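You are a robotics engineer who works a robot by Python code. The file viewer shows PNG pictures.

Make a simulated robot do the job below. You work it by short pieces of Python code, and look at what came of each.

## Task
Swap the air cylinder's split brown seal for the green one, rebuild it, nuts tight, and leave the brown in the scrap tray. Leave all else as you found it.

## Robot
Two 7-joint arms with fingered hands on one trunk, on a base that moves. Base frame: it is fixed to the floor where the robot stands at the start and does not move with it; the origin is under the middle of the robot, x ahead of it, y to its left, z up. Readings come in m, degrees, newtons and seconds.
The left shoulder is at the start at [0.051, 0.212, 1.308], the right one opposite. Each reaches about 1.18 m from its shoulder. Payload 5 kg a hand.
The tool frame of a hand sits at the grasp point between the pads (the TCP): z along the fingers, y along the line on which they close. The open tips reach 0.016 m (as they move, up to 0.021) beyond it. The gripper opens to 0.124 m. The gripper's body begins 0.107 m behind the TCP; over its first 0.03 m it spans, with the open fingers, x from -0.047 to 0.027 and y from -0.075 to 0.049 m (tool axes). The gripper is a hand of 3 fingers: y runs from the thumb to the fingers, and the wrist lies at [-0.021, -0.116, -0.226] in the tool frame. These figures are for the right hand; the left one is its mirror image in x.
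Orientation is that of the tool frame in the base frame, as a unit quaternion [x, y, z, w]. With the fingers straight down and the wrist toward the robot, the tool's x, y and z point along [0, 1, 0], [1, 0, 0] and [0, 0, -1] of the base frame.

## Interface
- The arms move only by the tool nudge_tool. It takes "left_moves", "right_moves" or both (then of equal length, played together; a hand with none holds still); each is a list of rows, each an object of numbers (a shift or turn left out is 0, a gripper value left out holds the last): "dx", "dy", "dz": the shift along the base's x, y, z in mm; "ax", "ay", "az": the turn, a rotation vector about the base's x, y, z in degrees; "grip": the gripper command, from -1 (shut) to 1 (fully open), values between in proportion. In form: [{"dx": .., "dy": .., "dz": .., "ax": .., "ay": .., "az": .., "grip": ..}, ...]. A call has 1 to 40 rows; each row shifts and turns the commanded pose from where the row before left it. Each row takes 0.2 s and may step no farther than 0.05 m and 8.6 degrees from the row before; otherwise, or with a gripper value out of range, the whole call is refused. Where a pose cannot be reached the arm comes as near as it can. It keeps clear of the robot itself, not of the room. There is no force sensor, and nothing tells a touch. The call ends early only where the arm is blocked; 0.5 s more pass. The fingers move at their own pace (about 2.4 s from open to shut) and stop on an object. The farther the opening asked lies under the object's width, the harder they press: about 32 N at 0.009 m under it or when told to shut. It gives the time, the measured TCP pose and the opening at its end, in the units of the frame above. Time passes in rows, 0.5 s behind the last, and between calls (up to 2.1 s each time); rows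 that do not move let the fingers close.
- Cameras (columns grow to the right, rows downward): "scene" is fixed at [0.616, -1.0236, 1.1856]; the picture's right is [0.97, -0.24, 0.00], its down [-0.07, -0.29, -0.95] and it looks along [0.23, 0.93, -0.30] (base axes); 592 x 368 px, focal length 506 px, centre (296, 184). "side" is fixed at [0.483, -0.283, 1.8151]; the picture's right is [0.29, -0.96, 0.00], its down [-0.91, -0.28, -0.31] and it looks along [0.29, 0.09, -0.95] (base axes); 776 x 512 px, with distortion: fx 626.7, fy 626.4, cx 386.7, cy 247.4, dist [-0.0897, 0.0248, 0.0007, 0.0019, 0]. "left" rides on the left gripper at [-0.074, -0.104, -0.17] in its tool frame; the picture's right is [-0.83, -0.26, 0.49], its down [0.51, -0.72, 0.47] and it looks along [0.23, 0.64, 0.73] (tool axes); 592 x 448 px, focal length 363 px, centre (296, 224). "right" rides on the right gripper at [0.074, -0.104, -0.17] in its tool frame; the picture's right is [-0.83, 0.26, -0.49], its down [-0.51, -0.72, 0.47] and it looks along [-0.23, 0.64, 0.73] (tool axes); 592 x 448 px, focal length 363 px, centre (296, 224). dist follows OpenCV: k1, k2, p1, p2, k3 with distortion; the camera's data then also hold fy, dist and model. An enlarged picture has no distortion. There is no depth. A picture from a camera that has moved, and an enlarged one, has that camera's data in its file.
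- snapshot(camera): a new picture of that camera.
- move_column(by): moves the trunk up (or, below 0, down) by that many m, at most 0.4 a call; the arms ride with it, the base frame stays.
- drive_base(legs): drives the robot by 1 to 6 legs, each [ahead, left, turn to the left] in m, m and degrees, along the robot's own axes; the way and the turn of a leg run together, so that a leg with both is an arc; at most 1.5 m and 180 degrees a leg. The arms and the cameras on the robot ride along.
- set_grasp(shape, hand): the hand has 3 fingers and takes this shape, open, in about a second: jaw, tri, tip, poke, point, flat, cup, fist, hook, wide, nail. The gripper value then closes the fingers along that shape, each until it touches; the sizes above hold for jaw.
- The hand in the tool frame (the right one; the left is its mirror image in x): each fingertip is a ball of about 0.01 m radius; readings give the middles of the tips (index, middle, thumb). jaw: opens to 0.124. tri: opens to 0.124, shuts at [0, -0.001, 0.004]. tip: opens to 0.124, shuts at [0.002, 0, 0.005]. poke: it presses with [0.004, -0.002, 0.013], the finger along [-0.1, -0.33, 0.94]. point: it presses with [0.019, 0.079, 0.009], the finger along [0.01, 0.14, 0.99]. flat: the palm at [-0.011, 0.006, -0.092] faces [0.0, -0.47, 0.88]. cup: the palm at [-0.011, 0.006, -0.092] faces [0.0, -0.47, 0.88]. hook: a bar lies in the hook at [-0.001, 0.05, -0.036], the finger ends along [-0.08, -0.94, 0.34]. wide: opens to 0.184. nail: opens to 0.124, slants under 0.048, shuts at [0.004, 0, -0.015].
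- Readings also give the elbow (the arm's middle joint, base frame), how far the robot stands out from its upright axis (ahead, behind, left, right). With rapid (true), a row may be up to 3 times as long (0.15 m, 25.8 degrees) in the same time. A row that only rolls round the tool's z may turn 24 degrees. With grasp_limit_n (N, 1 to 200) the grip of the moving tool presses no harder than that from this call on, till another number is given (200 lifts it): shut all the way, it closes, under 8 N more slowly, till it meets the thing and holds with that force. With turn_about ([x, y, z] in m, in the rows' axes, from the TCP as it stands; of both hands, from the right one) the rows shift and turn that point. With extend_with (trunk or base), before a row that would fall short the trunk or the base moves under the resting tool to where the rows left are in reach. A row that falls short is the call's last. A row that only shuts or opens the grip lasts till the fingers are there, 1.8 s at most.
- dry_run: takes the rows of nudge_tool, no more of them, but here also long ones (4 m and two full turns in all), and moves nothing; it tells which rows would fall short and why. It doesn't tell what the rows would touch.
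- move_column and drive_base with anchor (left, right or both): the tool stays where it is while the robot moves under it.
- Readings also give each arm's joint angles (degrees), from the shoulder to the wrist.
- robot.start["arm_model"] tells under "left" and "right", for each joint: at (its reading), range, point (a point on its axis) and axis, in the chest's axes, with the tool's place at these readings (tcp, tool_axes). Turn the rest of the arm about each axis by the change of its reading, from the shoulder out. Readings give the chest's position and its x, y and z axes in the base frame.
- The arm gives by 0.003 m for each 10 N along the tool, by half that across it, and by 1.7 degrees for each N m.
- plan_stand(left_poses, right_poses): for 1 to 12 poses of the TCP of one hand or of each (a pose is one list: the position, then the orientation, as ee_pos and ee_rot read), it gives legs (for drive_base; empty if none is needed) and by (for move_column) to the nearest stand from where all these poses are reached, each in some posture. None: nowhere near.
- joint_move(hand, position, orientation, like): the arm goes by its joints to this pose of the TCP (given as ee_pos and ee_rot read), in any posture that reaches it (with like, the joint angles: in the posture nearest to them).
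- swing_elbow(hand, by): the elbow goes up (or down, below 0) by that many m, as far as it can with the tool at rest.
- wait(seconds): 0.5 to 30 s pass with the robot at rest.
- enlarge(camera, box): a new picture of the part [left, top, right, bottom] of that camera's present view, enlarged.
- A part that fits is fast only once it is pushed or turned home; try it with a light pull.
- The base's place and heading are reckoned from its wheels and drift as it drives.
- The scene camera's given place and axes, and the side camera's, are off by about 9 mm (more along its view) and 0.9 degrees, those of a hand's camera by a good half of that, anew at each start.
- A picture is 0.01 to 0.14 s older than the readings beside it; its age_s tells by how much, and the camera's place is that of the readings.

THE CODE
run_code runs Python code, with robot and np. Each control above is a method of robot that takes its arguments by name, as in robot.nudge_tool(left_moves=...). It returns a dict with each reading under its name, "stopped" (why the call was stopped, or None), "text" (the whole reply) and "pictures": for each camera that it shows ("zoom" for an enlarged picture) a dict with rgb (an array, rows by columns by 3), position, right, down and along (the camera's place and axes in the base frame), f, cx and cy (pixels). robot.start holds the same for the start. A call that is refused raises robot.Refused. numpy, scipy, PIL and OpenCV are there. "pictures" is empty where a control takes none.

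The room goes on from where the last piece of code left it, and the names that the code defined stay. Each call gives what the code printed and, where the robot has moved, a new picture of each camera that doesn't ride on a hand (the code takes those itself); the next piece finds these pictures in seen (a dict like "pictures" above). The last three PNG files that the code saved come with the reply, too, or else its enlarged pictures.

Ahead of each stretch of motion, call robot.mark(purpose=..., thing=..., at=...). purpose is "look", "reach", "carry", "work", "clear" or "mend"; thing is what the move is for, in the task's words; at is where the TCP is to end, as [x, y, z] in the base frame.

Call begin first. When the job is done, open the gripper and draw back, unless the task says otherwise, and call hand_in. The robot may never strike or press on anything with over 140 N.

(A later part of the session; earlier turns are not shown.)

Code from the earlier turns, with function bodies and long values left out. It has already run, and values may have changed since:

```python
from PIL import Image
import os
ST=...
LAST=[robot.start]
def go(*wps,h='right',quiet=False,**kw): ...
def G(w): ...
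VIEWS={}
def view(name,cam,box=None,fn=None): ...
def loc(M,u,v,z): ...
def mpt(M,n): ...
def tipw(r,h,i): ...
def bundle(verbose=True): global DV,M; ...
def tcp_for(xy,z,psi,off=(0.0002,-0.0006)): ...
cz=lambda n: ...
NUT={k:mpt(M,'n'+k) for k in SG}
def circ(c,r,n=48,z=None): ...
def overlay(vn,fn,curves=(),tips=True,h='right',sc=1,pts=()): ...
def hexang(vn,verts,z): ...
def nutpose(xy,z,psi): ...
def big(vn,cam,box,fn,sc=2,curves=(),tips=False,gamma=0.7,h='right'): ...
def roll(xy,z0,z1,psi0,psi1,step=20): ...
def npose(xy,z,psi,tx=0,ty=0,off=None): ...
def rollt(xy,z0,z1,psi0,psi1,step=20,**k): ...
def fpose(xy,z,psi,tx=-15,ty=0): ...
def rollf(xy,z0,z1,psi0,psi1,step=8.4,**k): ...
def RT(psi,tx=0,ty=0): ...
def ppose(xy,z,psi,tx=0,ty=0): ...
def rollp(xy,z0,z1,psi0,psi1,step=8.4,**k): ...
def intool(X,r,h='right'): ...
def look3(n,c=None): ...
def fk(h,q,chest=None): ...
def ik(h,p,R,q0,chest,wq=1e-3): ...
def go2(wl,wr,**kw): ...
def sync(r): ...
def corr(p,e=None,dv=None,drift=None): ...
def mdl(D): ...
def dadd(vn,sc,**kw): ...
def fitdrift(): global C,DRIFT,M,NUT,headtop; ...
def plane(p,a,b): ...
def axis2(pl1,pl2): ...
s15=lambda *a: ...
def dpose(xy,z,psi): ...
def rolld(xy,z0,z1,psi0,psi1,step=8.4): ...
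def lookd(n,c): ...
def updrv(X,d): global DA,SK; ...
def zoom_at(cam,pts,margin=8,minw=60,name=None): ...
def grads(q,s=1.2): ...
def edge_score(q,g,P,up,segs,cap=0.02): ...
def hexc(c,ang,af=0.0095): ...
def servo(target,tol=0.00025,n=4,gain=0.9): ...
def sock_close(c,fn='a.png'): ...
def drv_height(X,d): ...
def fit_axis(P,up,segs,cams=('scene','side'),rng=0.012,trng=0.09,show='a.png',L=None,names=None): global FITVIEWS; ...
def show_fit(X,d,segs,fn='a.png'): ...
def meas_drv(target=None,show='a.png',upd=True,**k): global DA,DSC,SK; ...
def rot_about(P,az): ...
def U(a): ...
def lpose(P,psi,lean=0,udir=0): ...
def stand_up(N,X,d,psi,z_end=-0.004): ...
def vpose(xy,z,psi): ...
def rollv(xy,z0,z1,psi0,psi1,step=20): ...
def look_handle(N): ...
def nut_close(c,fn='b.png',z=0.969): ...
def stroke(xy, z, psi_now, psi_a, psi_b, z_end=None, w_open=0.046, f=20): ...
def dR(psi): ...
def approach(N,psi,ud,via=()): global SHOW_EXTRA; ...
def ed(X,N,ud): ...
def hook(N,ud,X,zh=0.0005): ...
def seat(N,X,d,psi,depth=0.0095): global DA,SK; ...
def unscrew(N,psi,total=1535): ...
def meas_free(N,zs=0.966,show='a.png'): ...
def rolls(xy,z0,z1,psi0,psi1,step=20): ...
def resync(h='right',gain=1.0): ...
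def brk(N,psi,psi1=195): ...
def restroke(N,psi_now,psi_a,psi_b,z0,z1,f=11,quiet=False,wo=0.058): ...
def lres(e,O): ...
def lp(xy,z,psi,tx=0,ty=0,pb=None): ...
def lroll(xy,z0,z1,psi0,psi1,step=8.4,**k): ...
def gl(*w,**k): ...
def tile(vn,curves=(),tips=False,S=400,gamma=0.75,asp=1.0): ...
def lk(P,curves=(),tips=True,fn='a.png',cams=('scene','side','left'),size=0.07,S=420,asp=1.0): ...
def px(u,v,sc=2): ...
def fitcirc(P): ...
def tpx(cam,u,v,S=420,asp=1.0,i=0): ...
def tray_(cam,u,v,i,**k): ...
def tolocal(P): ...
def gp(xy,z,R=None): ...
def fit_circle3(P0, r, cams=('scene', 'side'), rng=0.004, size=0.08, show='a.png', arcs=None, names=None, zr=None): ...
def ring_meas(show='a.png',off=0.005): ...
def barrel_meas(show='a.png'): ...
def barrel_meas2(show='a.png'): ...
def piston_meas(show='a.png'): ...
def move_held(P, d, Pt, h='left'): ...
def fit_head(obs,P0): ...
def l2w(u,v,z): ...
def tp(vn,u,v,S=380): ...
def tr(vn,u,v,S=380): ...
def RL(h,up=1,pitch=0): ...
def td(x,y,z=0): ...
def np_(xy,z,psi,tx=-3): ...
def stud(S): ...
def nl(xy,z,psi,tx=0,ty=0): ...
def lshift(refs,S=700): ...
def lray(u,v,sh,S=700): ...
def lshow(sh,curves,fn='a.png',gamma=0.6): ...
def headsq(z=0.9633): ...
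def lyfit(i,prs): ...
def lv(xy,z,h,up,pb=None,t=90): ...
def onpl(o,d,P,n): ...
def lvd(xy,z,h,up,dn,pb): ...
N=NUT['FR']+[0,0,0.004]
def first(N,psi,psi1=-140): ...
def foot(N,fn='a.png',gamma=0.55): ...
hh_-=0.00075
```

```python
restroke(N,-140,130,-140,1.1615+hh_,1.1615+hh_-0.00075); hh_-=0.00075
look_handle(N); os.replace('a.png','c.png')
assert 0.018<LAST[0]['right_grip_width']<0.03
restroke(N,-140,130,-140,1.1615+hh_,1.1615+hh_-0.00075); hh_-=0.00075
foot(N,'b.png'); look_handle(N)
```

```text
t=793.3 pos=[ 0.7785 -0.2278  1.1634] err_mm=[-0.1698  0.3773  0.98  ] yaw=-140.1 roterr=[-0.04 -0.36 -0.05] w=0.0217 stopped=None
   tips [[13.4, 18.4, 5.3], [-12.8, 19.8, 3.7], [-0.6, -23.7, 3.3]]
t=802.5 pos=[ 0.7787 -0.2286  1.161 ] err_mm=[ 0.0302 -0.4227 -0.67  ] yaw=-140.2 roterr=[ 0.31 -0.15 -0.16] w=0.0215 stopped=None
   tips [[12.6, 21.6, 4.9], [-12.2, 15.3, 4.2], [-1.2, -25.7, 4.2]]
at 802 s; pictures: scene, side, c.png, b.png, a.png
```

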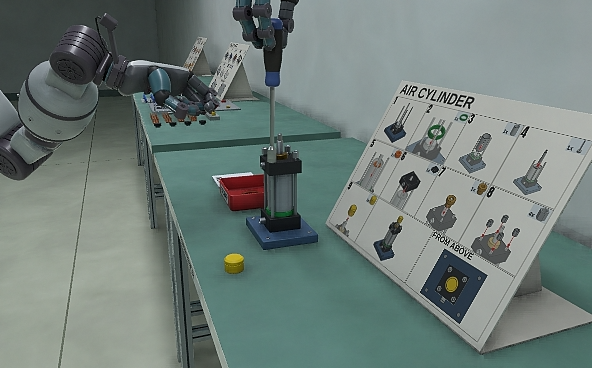

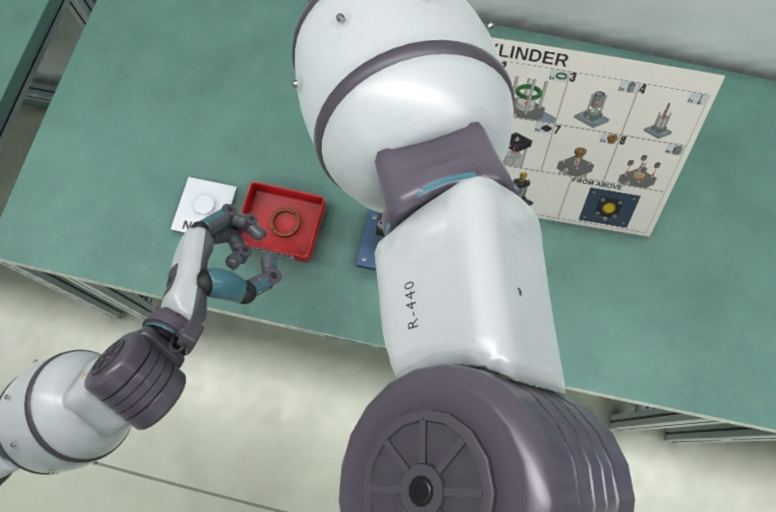

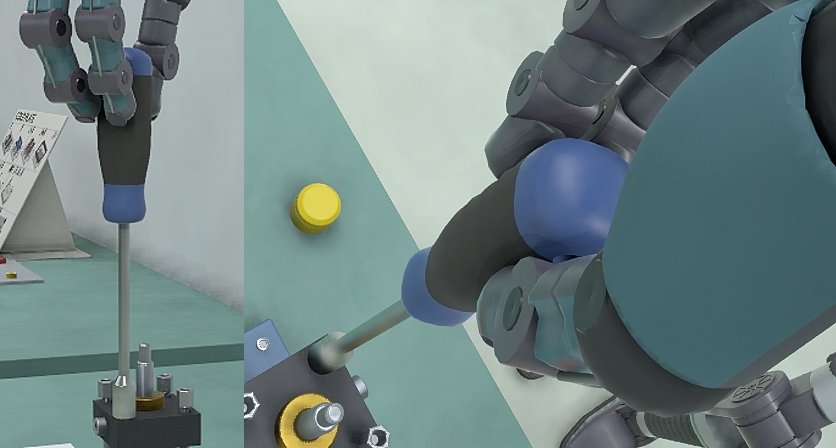

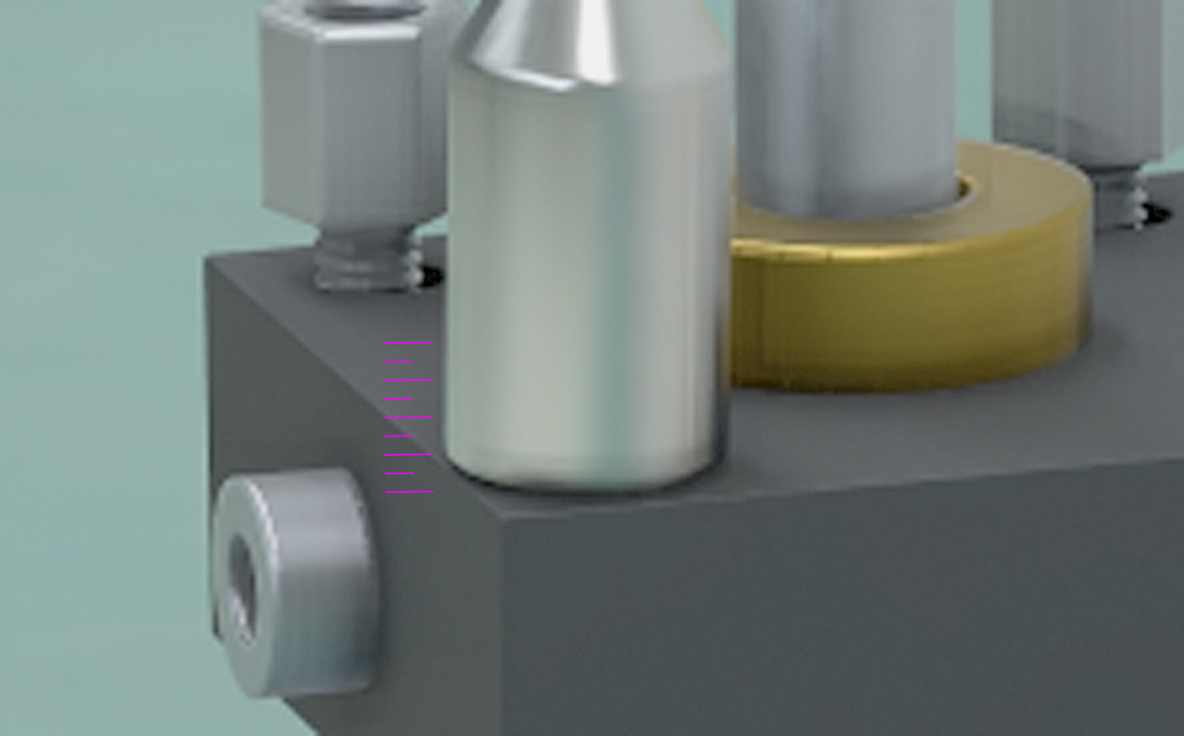

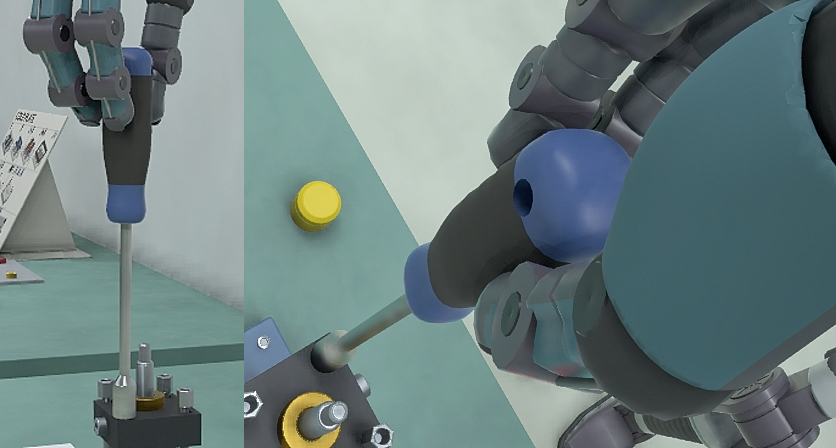

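```python
def hole(N,fn='a.png'):
    vn=zoom_at('scene',[[N[0],N[1],1.183]],minw=44,name='ho'); a=np.asarray(Image.fromarray((255*(VIEWS['ho']['rgb']/255.)**0.7).astype('uint8')).resize((720,448)))
    view('hh','right',[230,230,370,370]); b=(255*(VIEWS['hh']['rgb']/255.)**0.7).astype('uint8')
    Image.fromarray(np.hstack([a,b])).save(fn)
xy=N[:2]+[-0.0005,0.0005]; resync(gain=0.7); z=1.1618
go(dict(g=G(0.058)),*rolls(xy,z,z,-140,65,23.5),dict(g=-1),dict(n=1),grasp_limit_n=200)
hole(N,'b.png')
go(*rollv(xy,z+0.0005,z+0.001,65,-10,19))
hole(N,'a.png')
```

```text
t=809.2 pos=[ 0.776  -0.2297  1.163 ] err_mm=[-0.4221  0.4444  1.2   ] yaw=64.9 roterr=[-0.02 -0.11 -0.07] w=0.0233 stopped=None
   tips [[12.6, 21.6, 4.9], [-13.4, 19.8, 4.0], [0.7, -23.8, 2.3]]
t=810.7 pos=[ 0.7775 -0.2297  1.1622] err_mm=[ 1.5972 -1.3442 -0.6   ] yaw=-10.0 roterr=[ 0.32 -0.03  0.02] w=0.0222 stopped=None
   tips [[12.2, 21.1, 4.9], [-13.4, 19.8, 4.0], [0.7, -23.8, 2.3]]
at 811 s; pictures: scene, side, b.png, a.png
```

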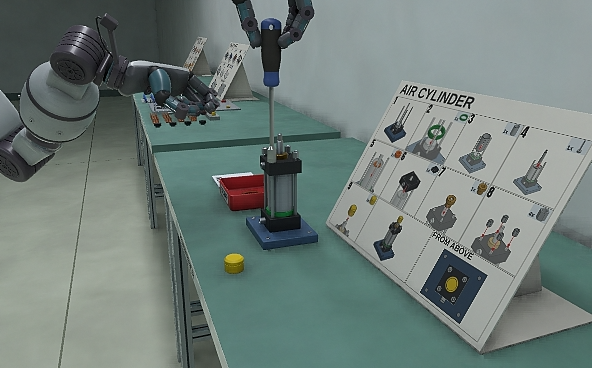

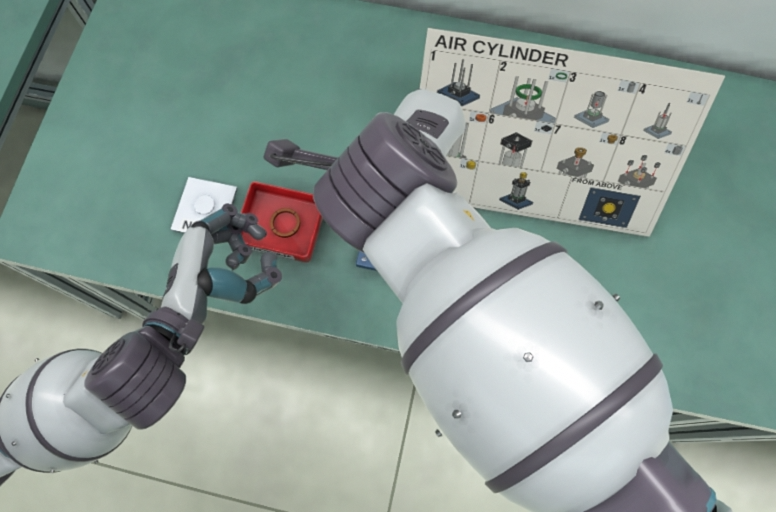

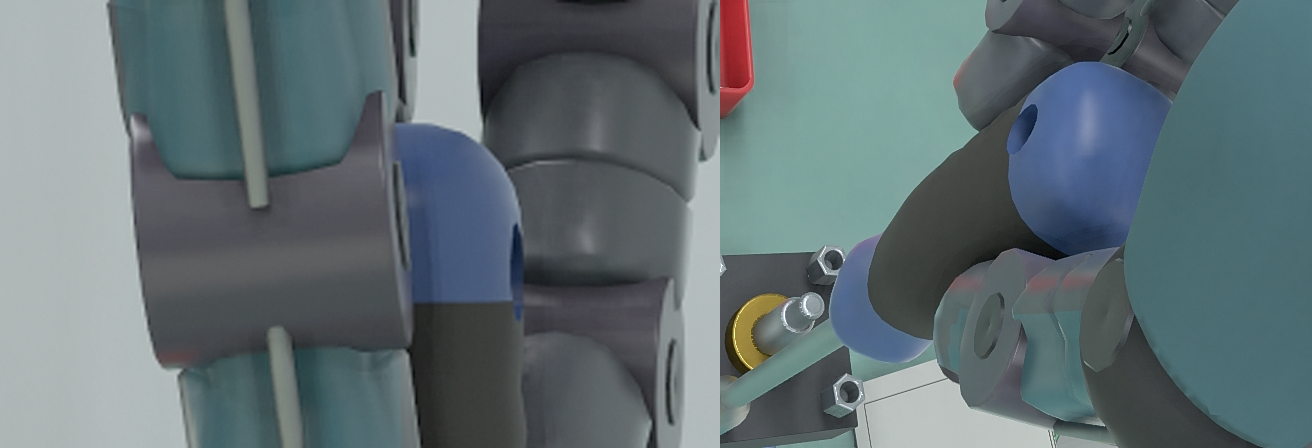

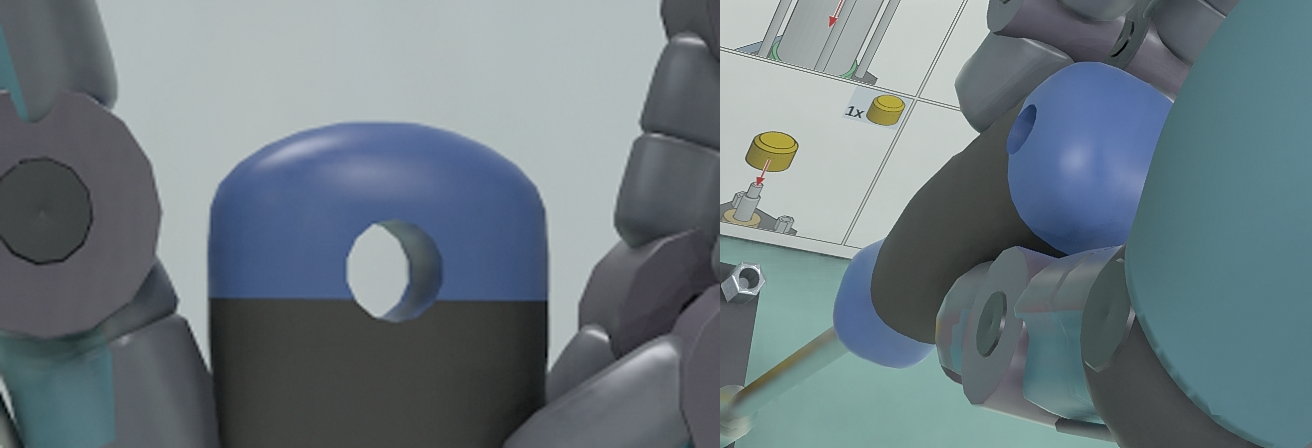

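```python
go(*rollv(xy,z+0.001,z+0.001,-10,-46,12))
hole(N,'a.png')
```

```text
t=812.3 pos=[ 0.7776 -0.2269  1.1616] err_mm=[ 1.0983  0.7243 -1.2   ] yaw=-46.0 roterr=[0.28 0.24 0.05] w=0.0222 stopped=None
   tips [[12.2, 21.1, 4.9], [-13.4, 19.8, 4.0], [0.7, -23.8, 2.3]]
at 812 s; pictures: scene, side, a.png
```

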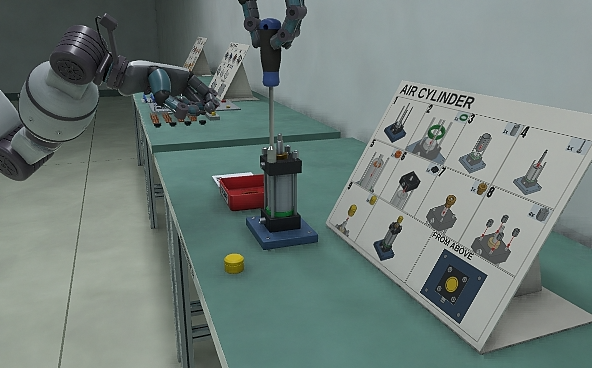

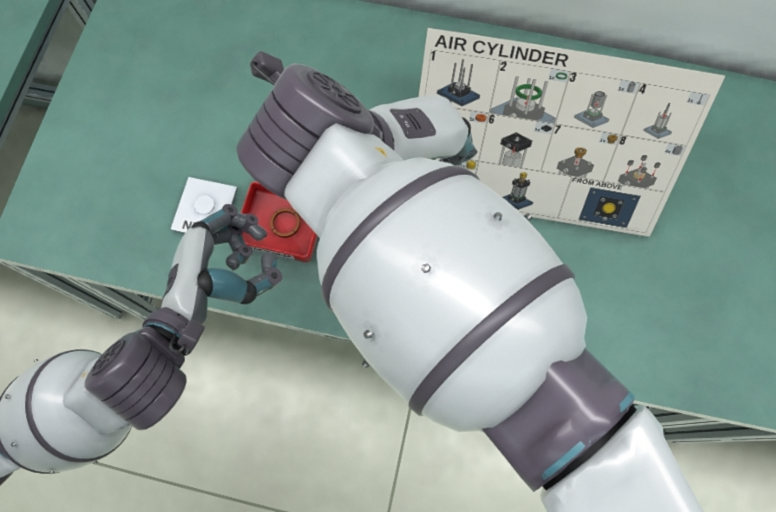

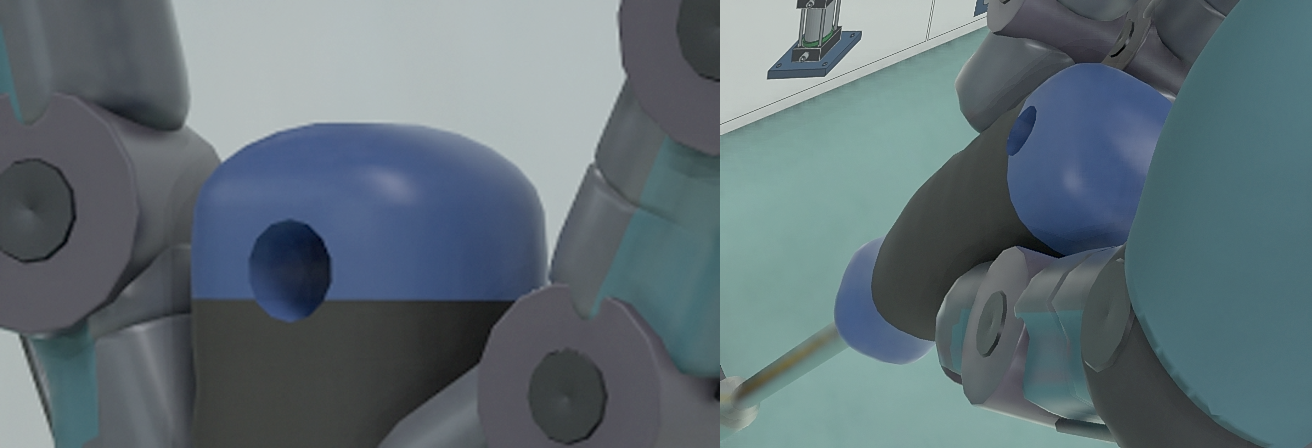

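```python
go(*rollv(xy,z+0.001,z+0.001,-46,-82,12))
hole(N,'a.png')
```

```text
t=813.4 pos=[ 0.7779 -0.2274  1.1613] err_mm=[ 0.4838 -0.0155 -1.5   ] yaw=-81.9 roterr=[ 0.13 -0.22  0.15] w=0.0222 stopped=None
   tips [[12.2, 21.1, 4.9], [-13.4, 19.8, 4.0], [0.7, -23.8, 2.3]]
at 813 s; pictures: scene, side, a.png
```

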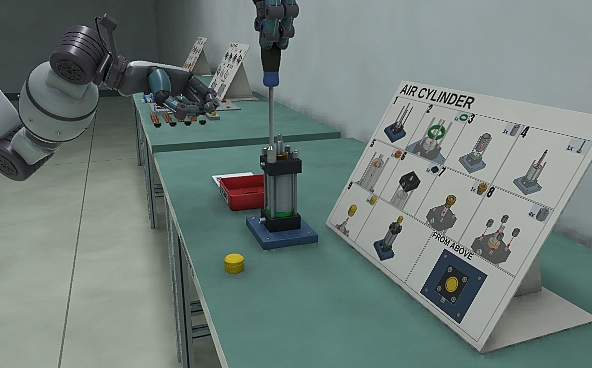

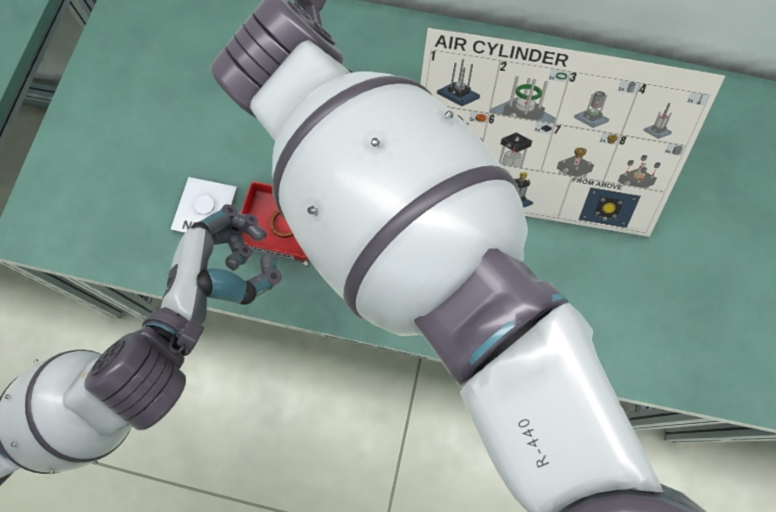

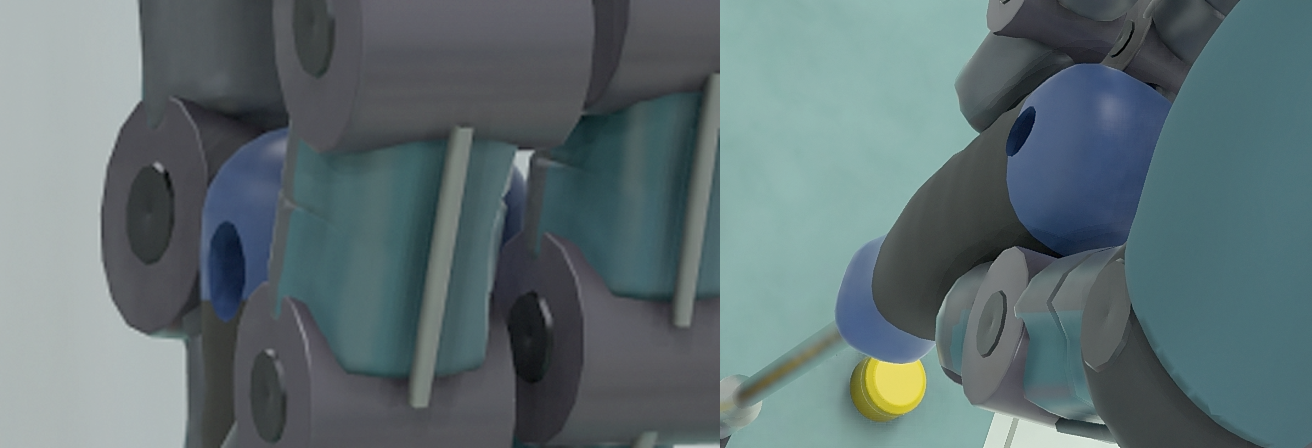

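```python
go(*rollv(xy,z+0.001,z+0.001,-82,-140,12))
hole(N,'a.png'); foot(N,'b.png')
```

```text
t=815.1 pos=[ 0.7792 -0.2288  1.161 ] err_mm=[ 0.5302 -0.6227 -1.8   ] yaw=-140.2 roterr=[ 0.16 -0.2  -0.16] w=0.0212 stopped=None
   tips [[12.0, 20.0, 5.4], [-13.4, 19.8, 4.0], [-1.6, -23.6, 2.8]]
at 815 s; pictures: scene, side, a.png, b.png
```

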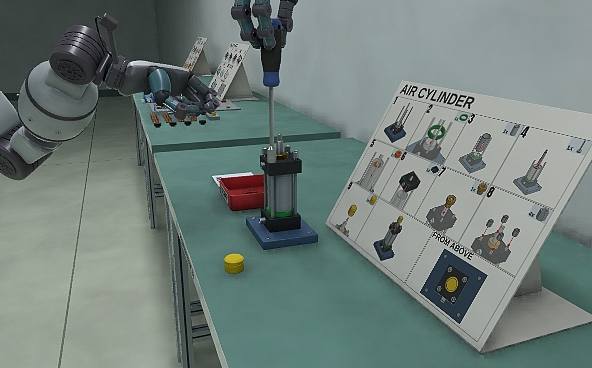

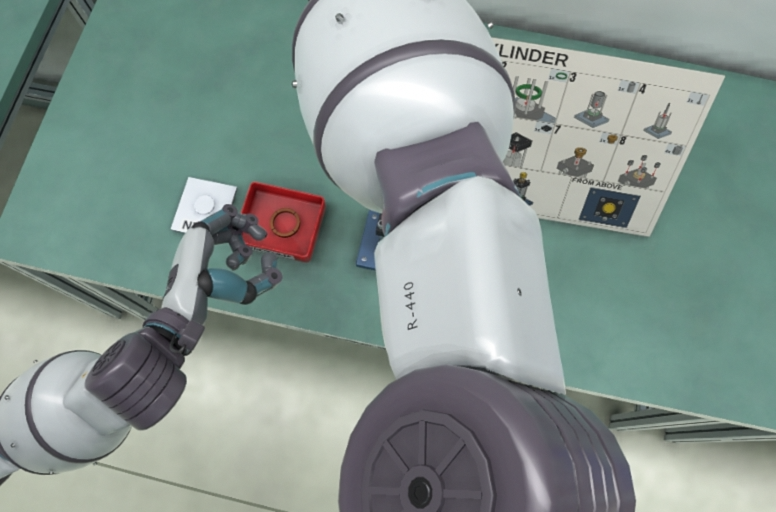

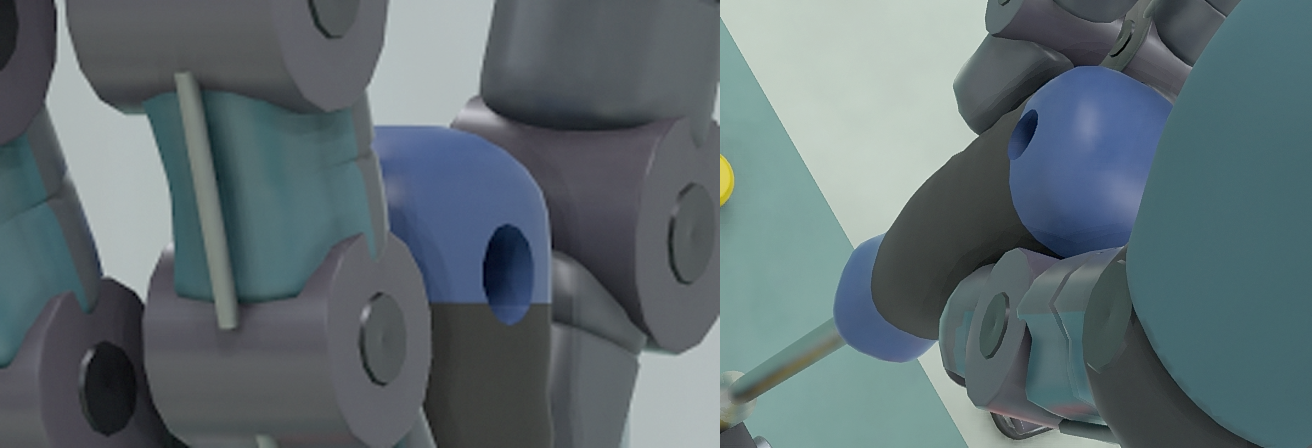

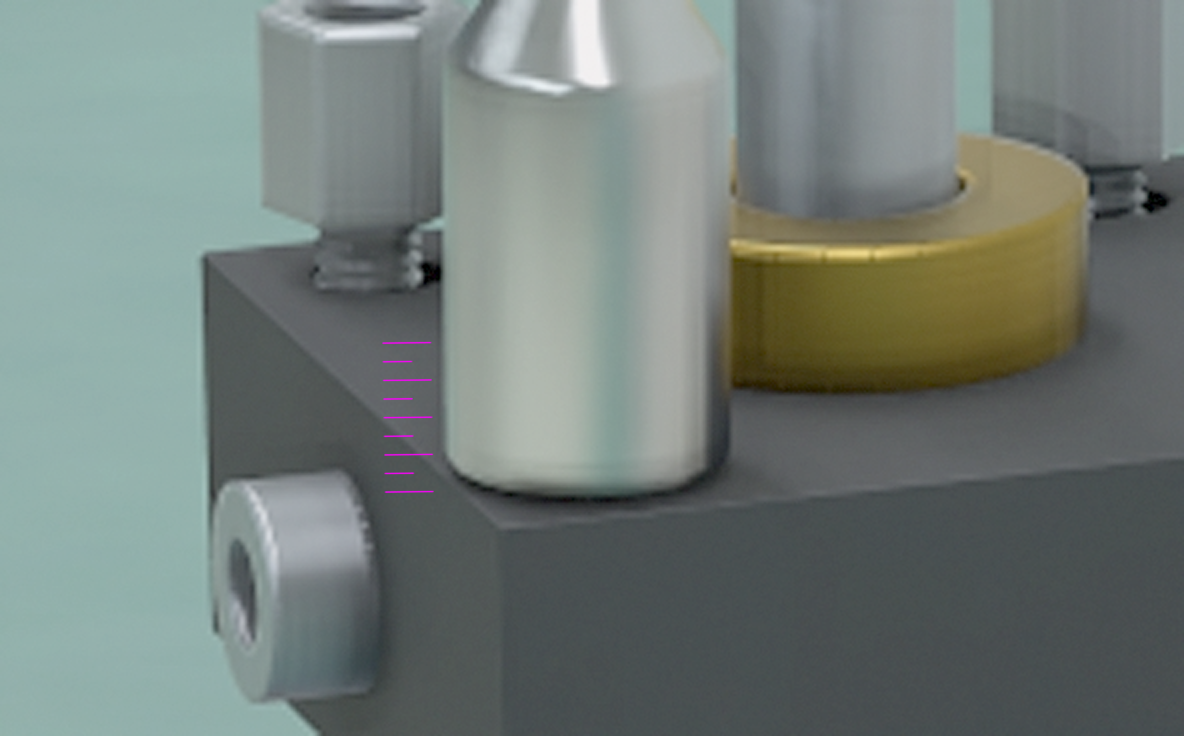

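```python
go(dict(d=[0,0,0.004],n=2)); foot(N,'b.png'); hole(N,'a.png')
```

```text
t=815.7 pos=[ 0.7799 -0.2288  1.1627] err_mm=[ 1.2302 -0.6227 -4.1   ] yaw=-140.2 roterr=[ 0.21 -0.1  -0.16] w=0.0213 stopped=None
   tips [[12.0, 20.0, 5.4], [-13.4, 19.8, 4.0], [-1.6, -23.6, 2.8]]
at 816 s; pictures: scene, side, b.png, a.png
```

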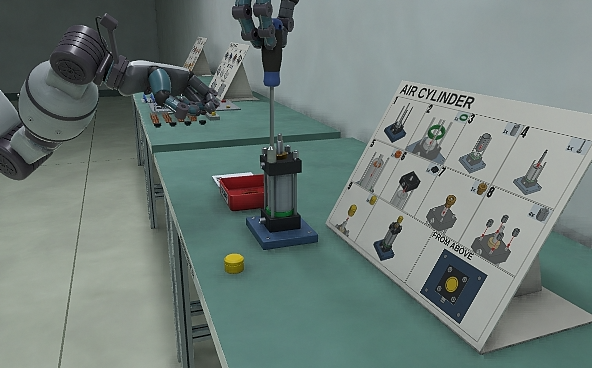

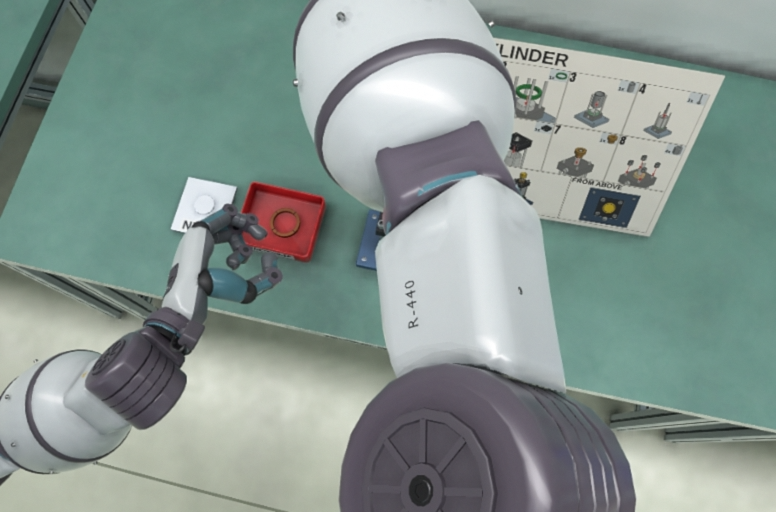

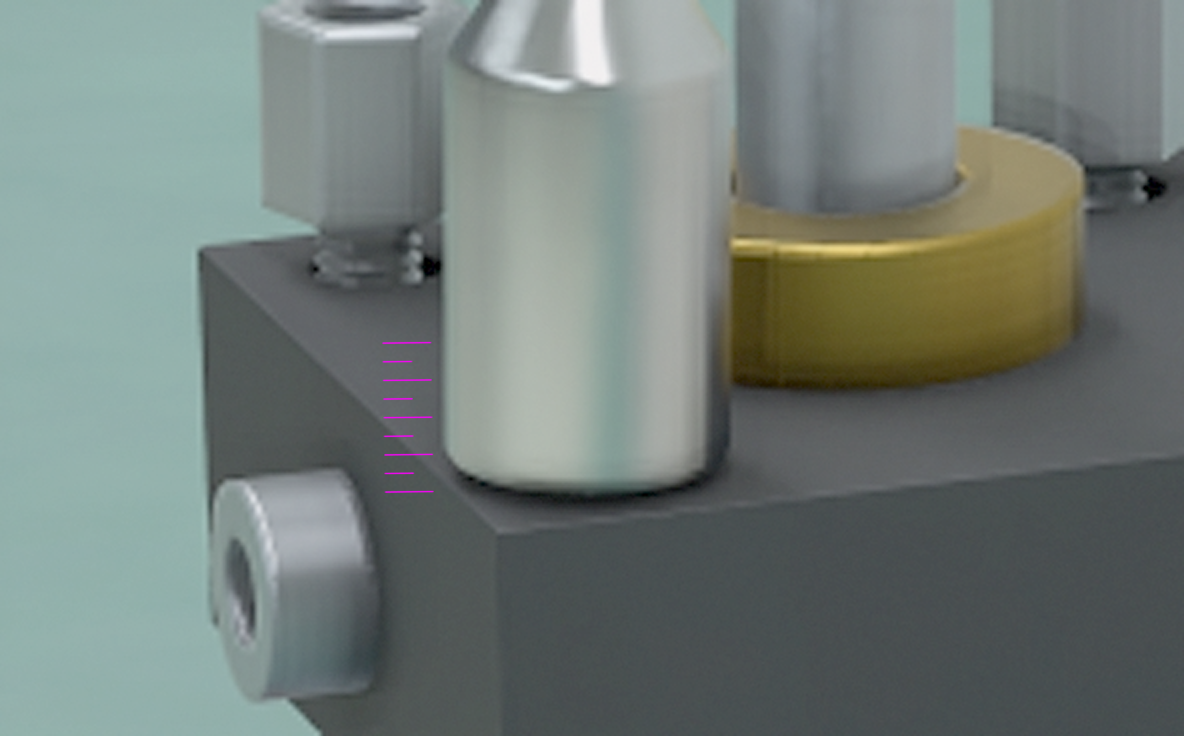

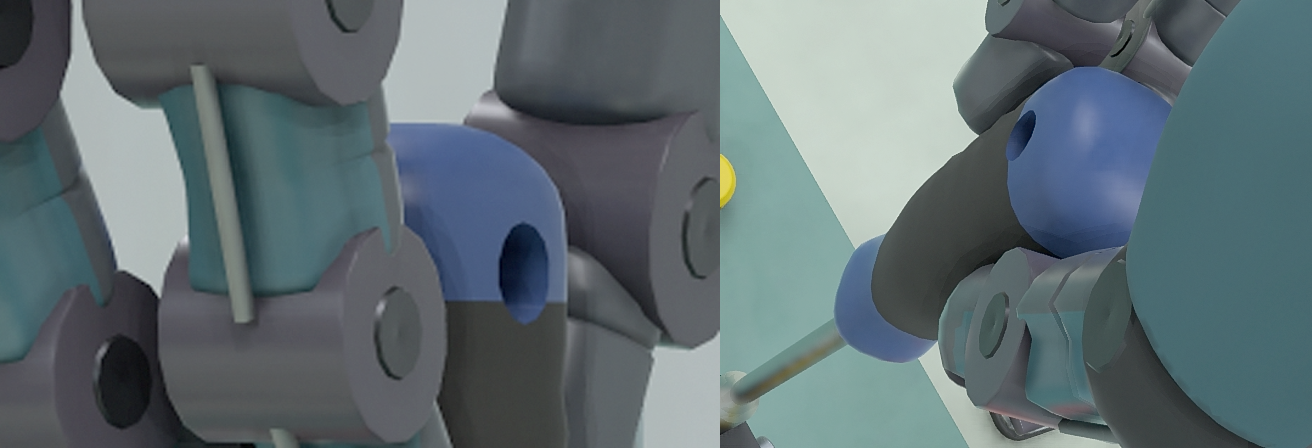

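```python
for k in('E1z','ref_scene','n0z','k3','D8c'): print(k,VIEWS[k]['cam'],VIEWS[k]['f'],VIEWS[k]['r']['clock'])
cur=[headsq(0.9633),headsq(0.9419)]+[hexc(np.r_[NUT[k][:2],0.9743],41,0.0096) for k in NUT]
VIEWS['_s']=dict(VIEWS['E1z'],rgb=(255*(VIEWS['E1z']['rgb']/255.)**0.6).astype('uint8')); overlay('_s','a.png',cur,tips=False,sc=2.5)
big('h1','scene',[250,140,312,179],'b.png',sc=2.5,curves=cur,gamma=0.6)
```

```text
E1z scene 4988.0 105.8
ref_scene scene 505.5 79.4
n0z scene 3720.7 19.3
k3 scene 1995.2 13.2
D8c right 1131.2 103.2
at 816 s; pictures: a.png, b.png
```

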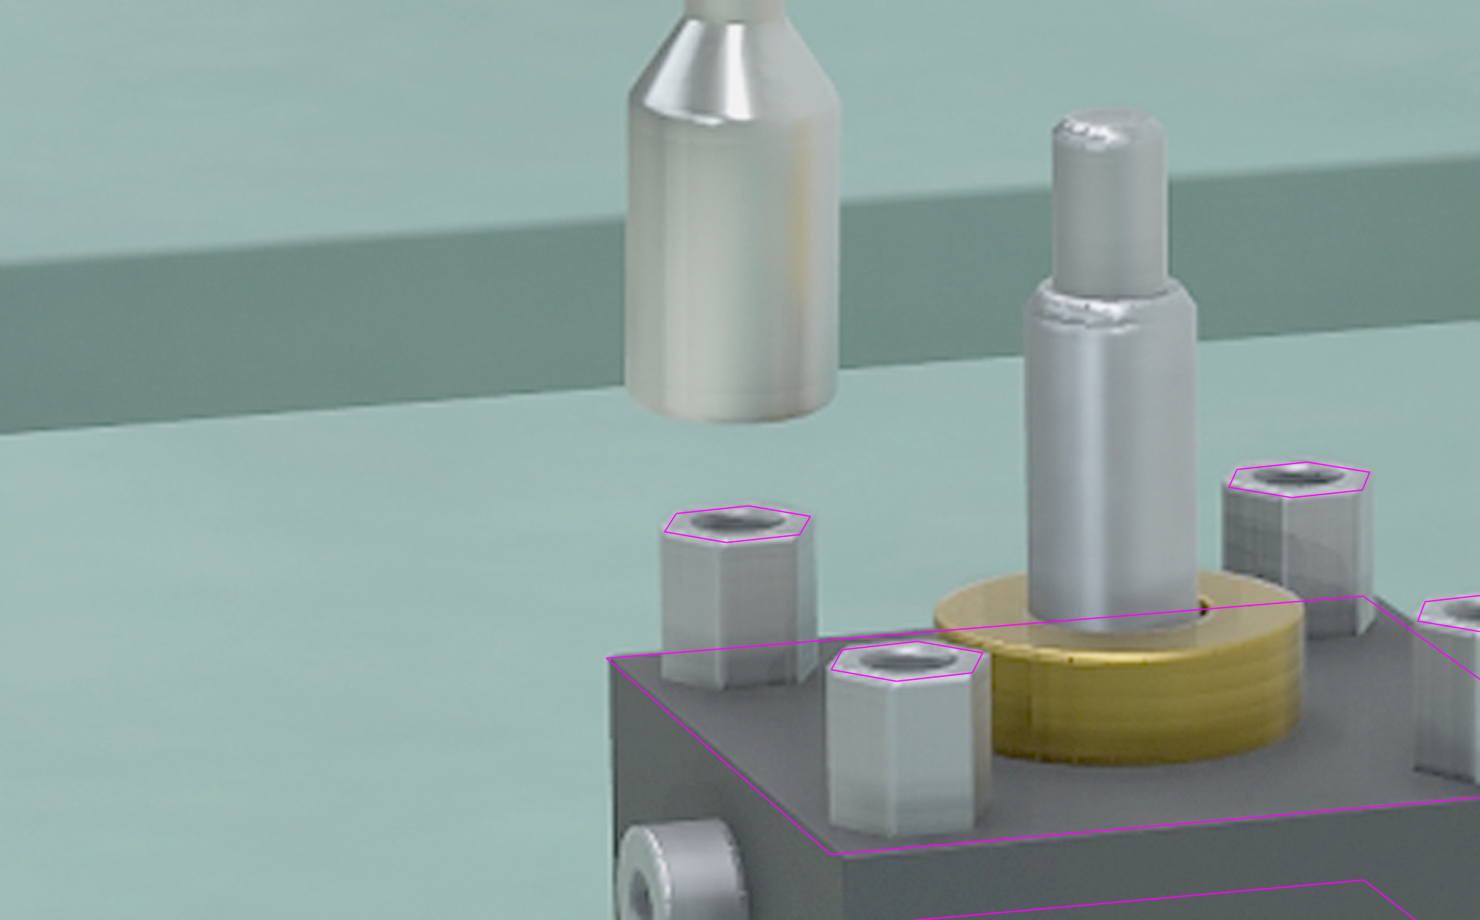

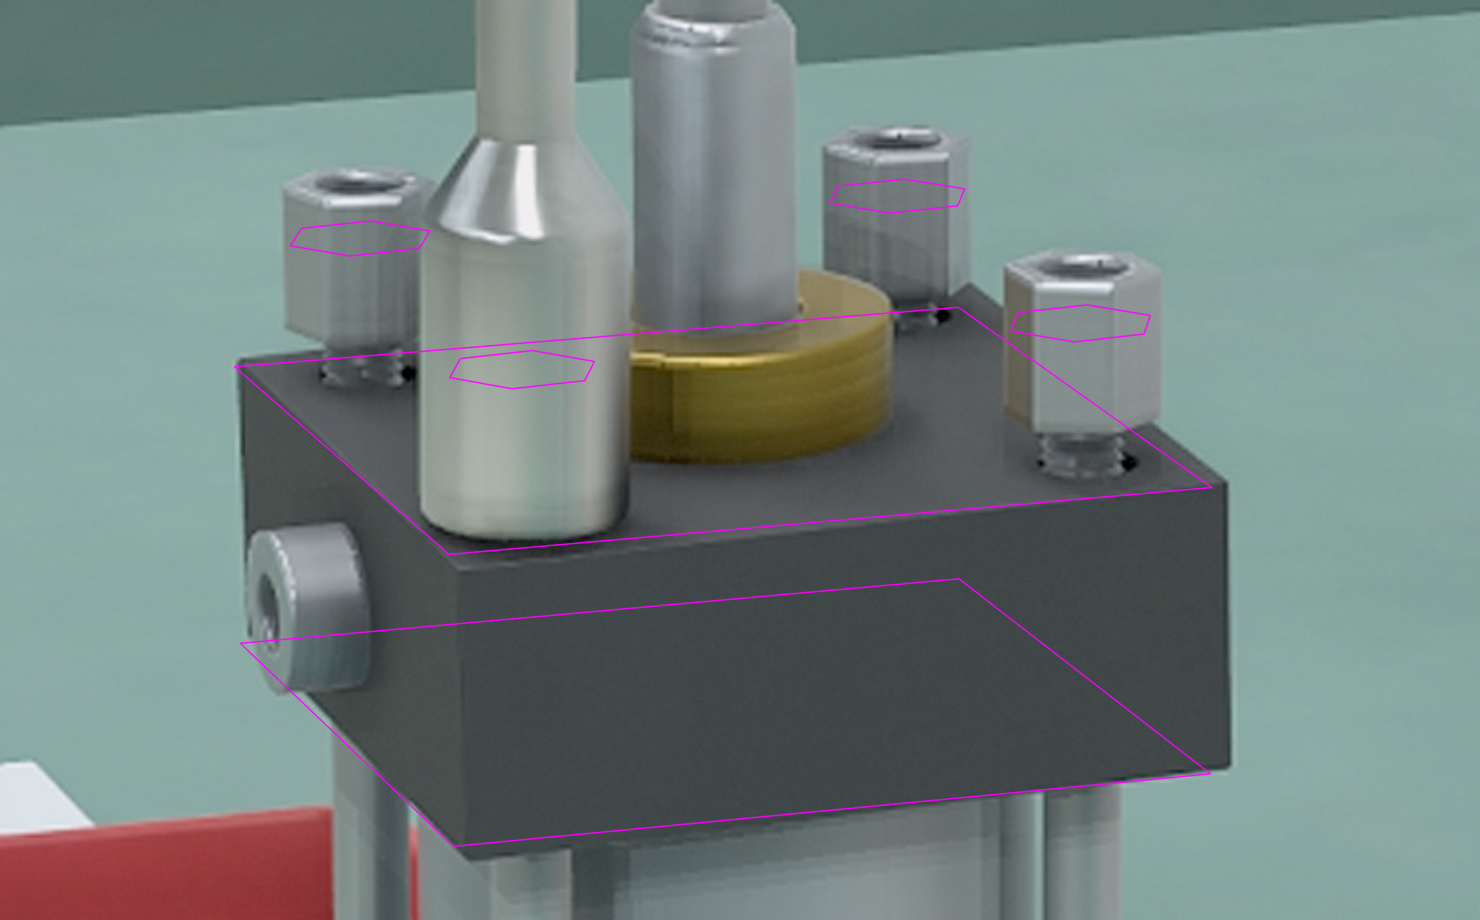

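```python
robot.mark(purpose='mend',thing='nut',at=[float(N[0]),float(N[1]),1.163])
z=1.1635
go(*rollv(xy,z+0.0005,z,-140,-80,15))
big('h1','scene',[250,140,312,179],'a.png',sc=2,curves=cur[:2],gamma=0.6); hole(N,'b.png')
```

```text
Traceback (most recent call last):
  File "code309", line 3, in <module>
    go(*rollv(xy,z+0.0005,z,-140,-80,15))
    ~~^^^^^^^^^^^^^^^^^^^^^^^^^^^^^^^^^^^
  File "code10", line 35, in go
    r=robot.nudge_tool(**{h+'_moves':rows},**kw); ST[h]=s; LAST[0]=r
Refused: row 1 steps farther than a row can; nothing moved
at 816 s; pictures: scene, side
```

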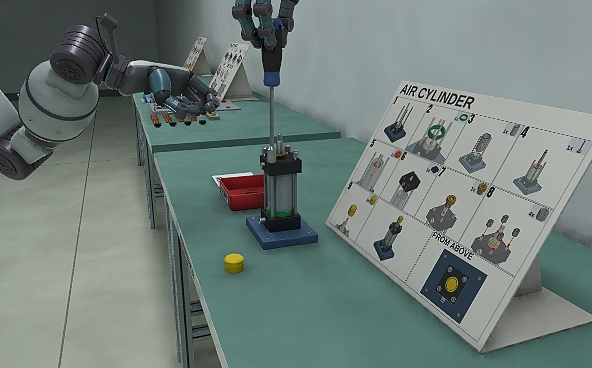

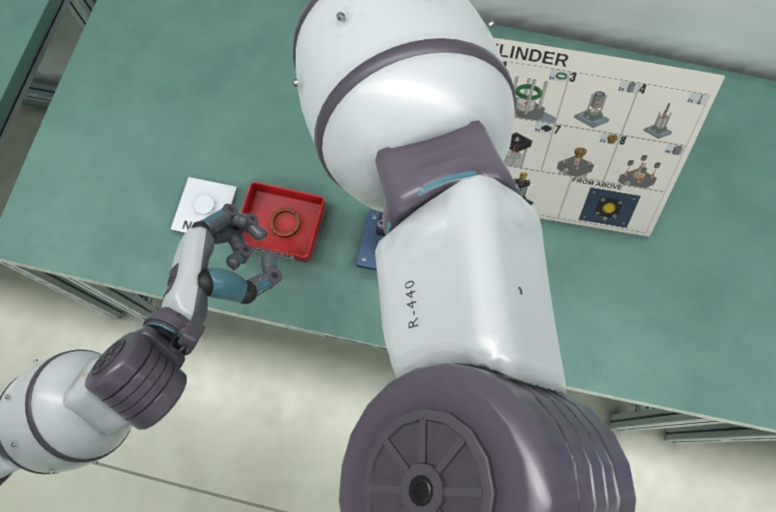

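```python
z=ST['right']['p'][2]
go(*rollv(xy,z,z,-140,-80,15))
big('h1','scene',[250,140,312,179],'a.png',sc=2,curves=cur[:2],gamma=0.6); hole(N,'b.png')
```

```text
t=817.3 pos=[ 0.7788 -0.2294  1.1652] err_mm=[ 1.4372 -2.0176 -1.6   ] yaw=-79.9 roterr=[-0.11 -0.01  0.1 ] w=0.0208 stopped=None
   tips [[12.0, 21.1, 4.5], [-12.6, 18.1, 4.4], [-0.2, -22.6, 3.0]]
at 817 s; pictures: scene, side, a.png, b.png
```

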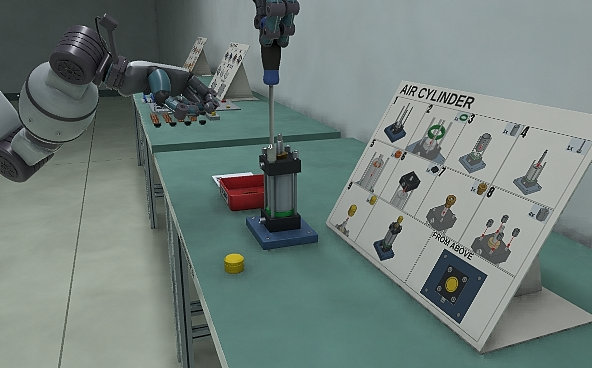

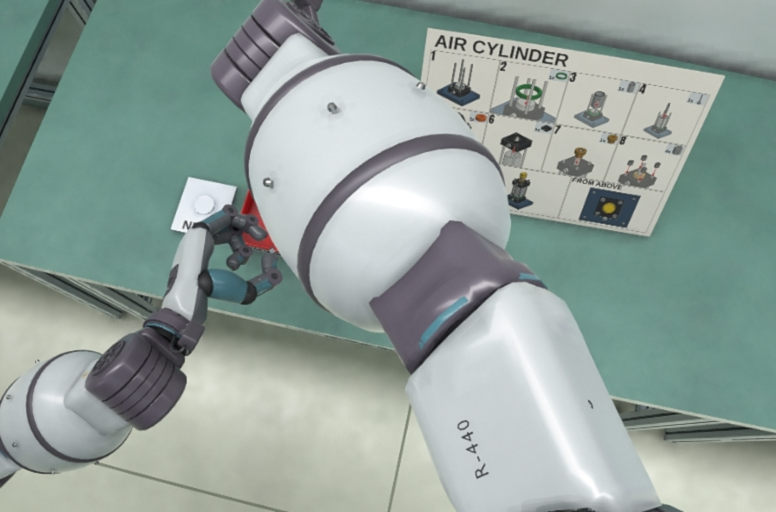

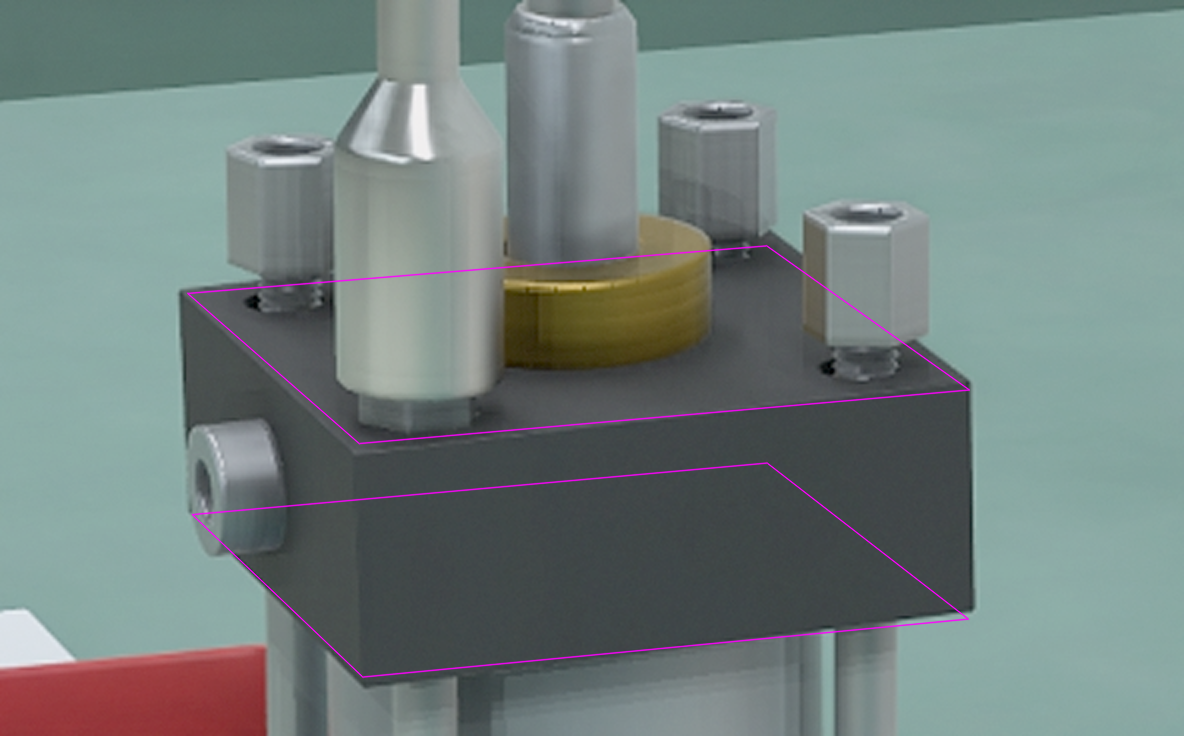

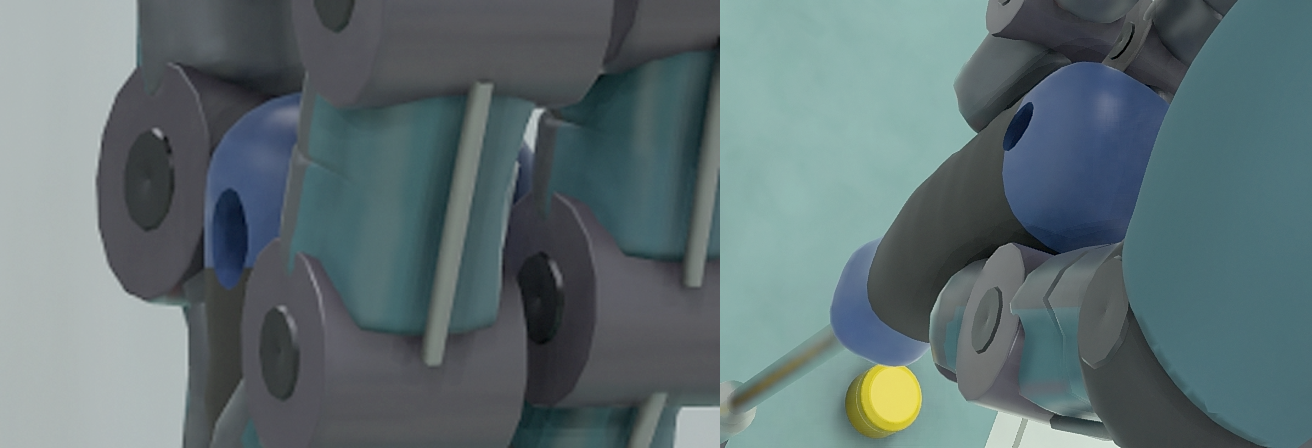

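```python
go(*rollv(xy,z,z,-80,5,17))
big('h1','scene',[250,140,312,179],'a.png',sc=2,curves=cur[:2],gamma=0.6)
```

```text
t=818.9 pos=[ 0.7767 -0.2289  1.1666] err_mm=[ 0.8926 -0.1564 -0.2   ] yaw=4.9 roterr=[-0.09  0.24 -0.06] w=0.0216 stopped=None
   tips [[13.2, 20.0, 5.9], [-12.6, 18.1, 4.4], [-0.2, -22.6, 3.0]]
at 819 s; pictures: scene, side, a.png
```

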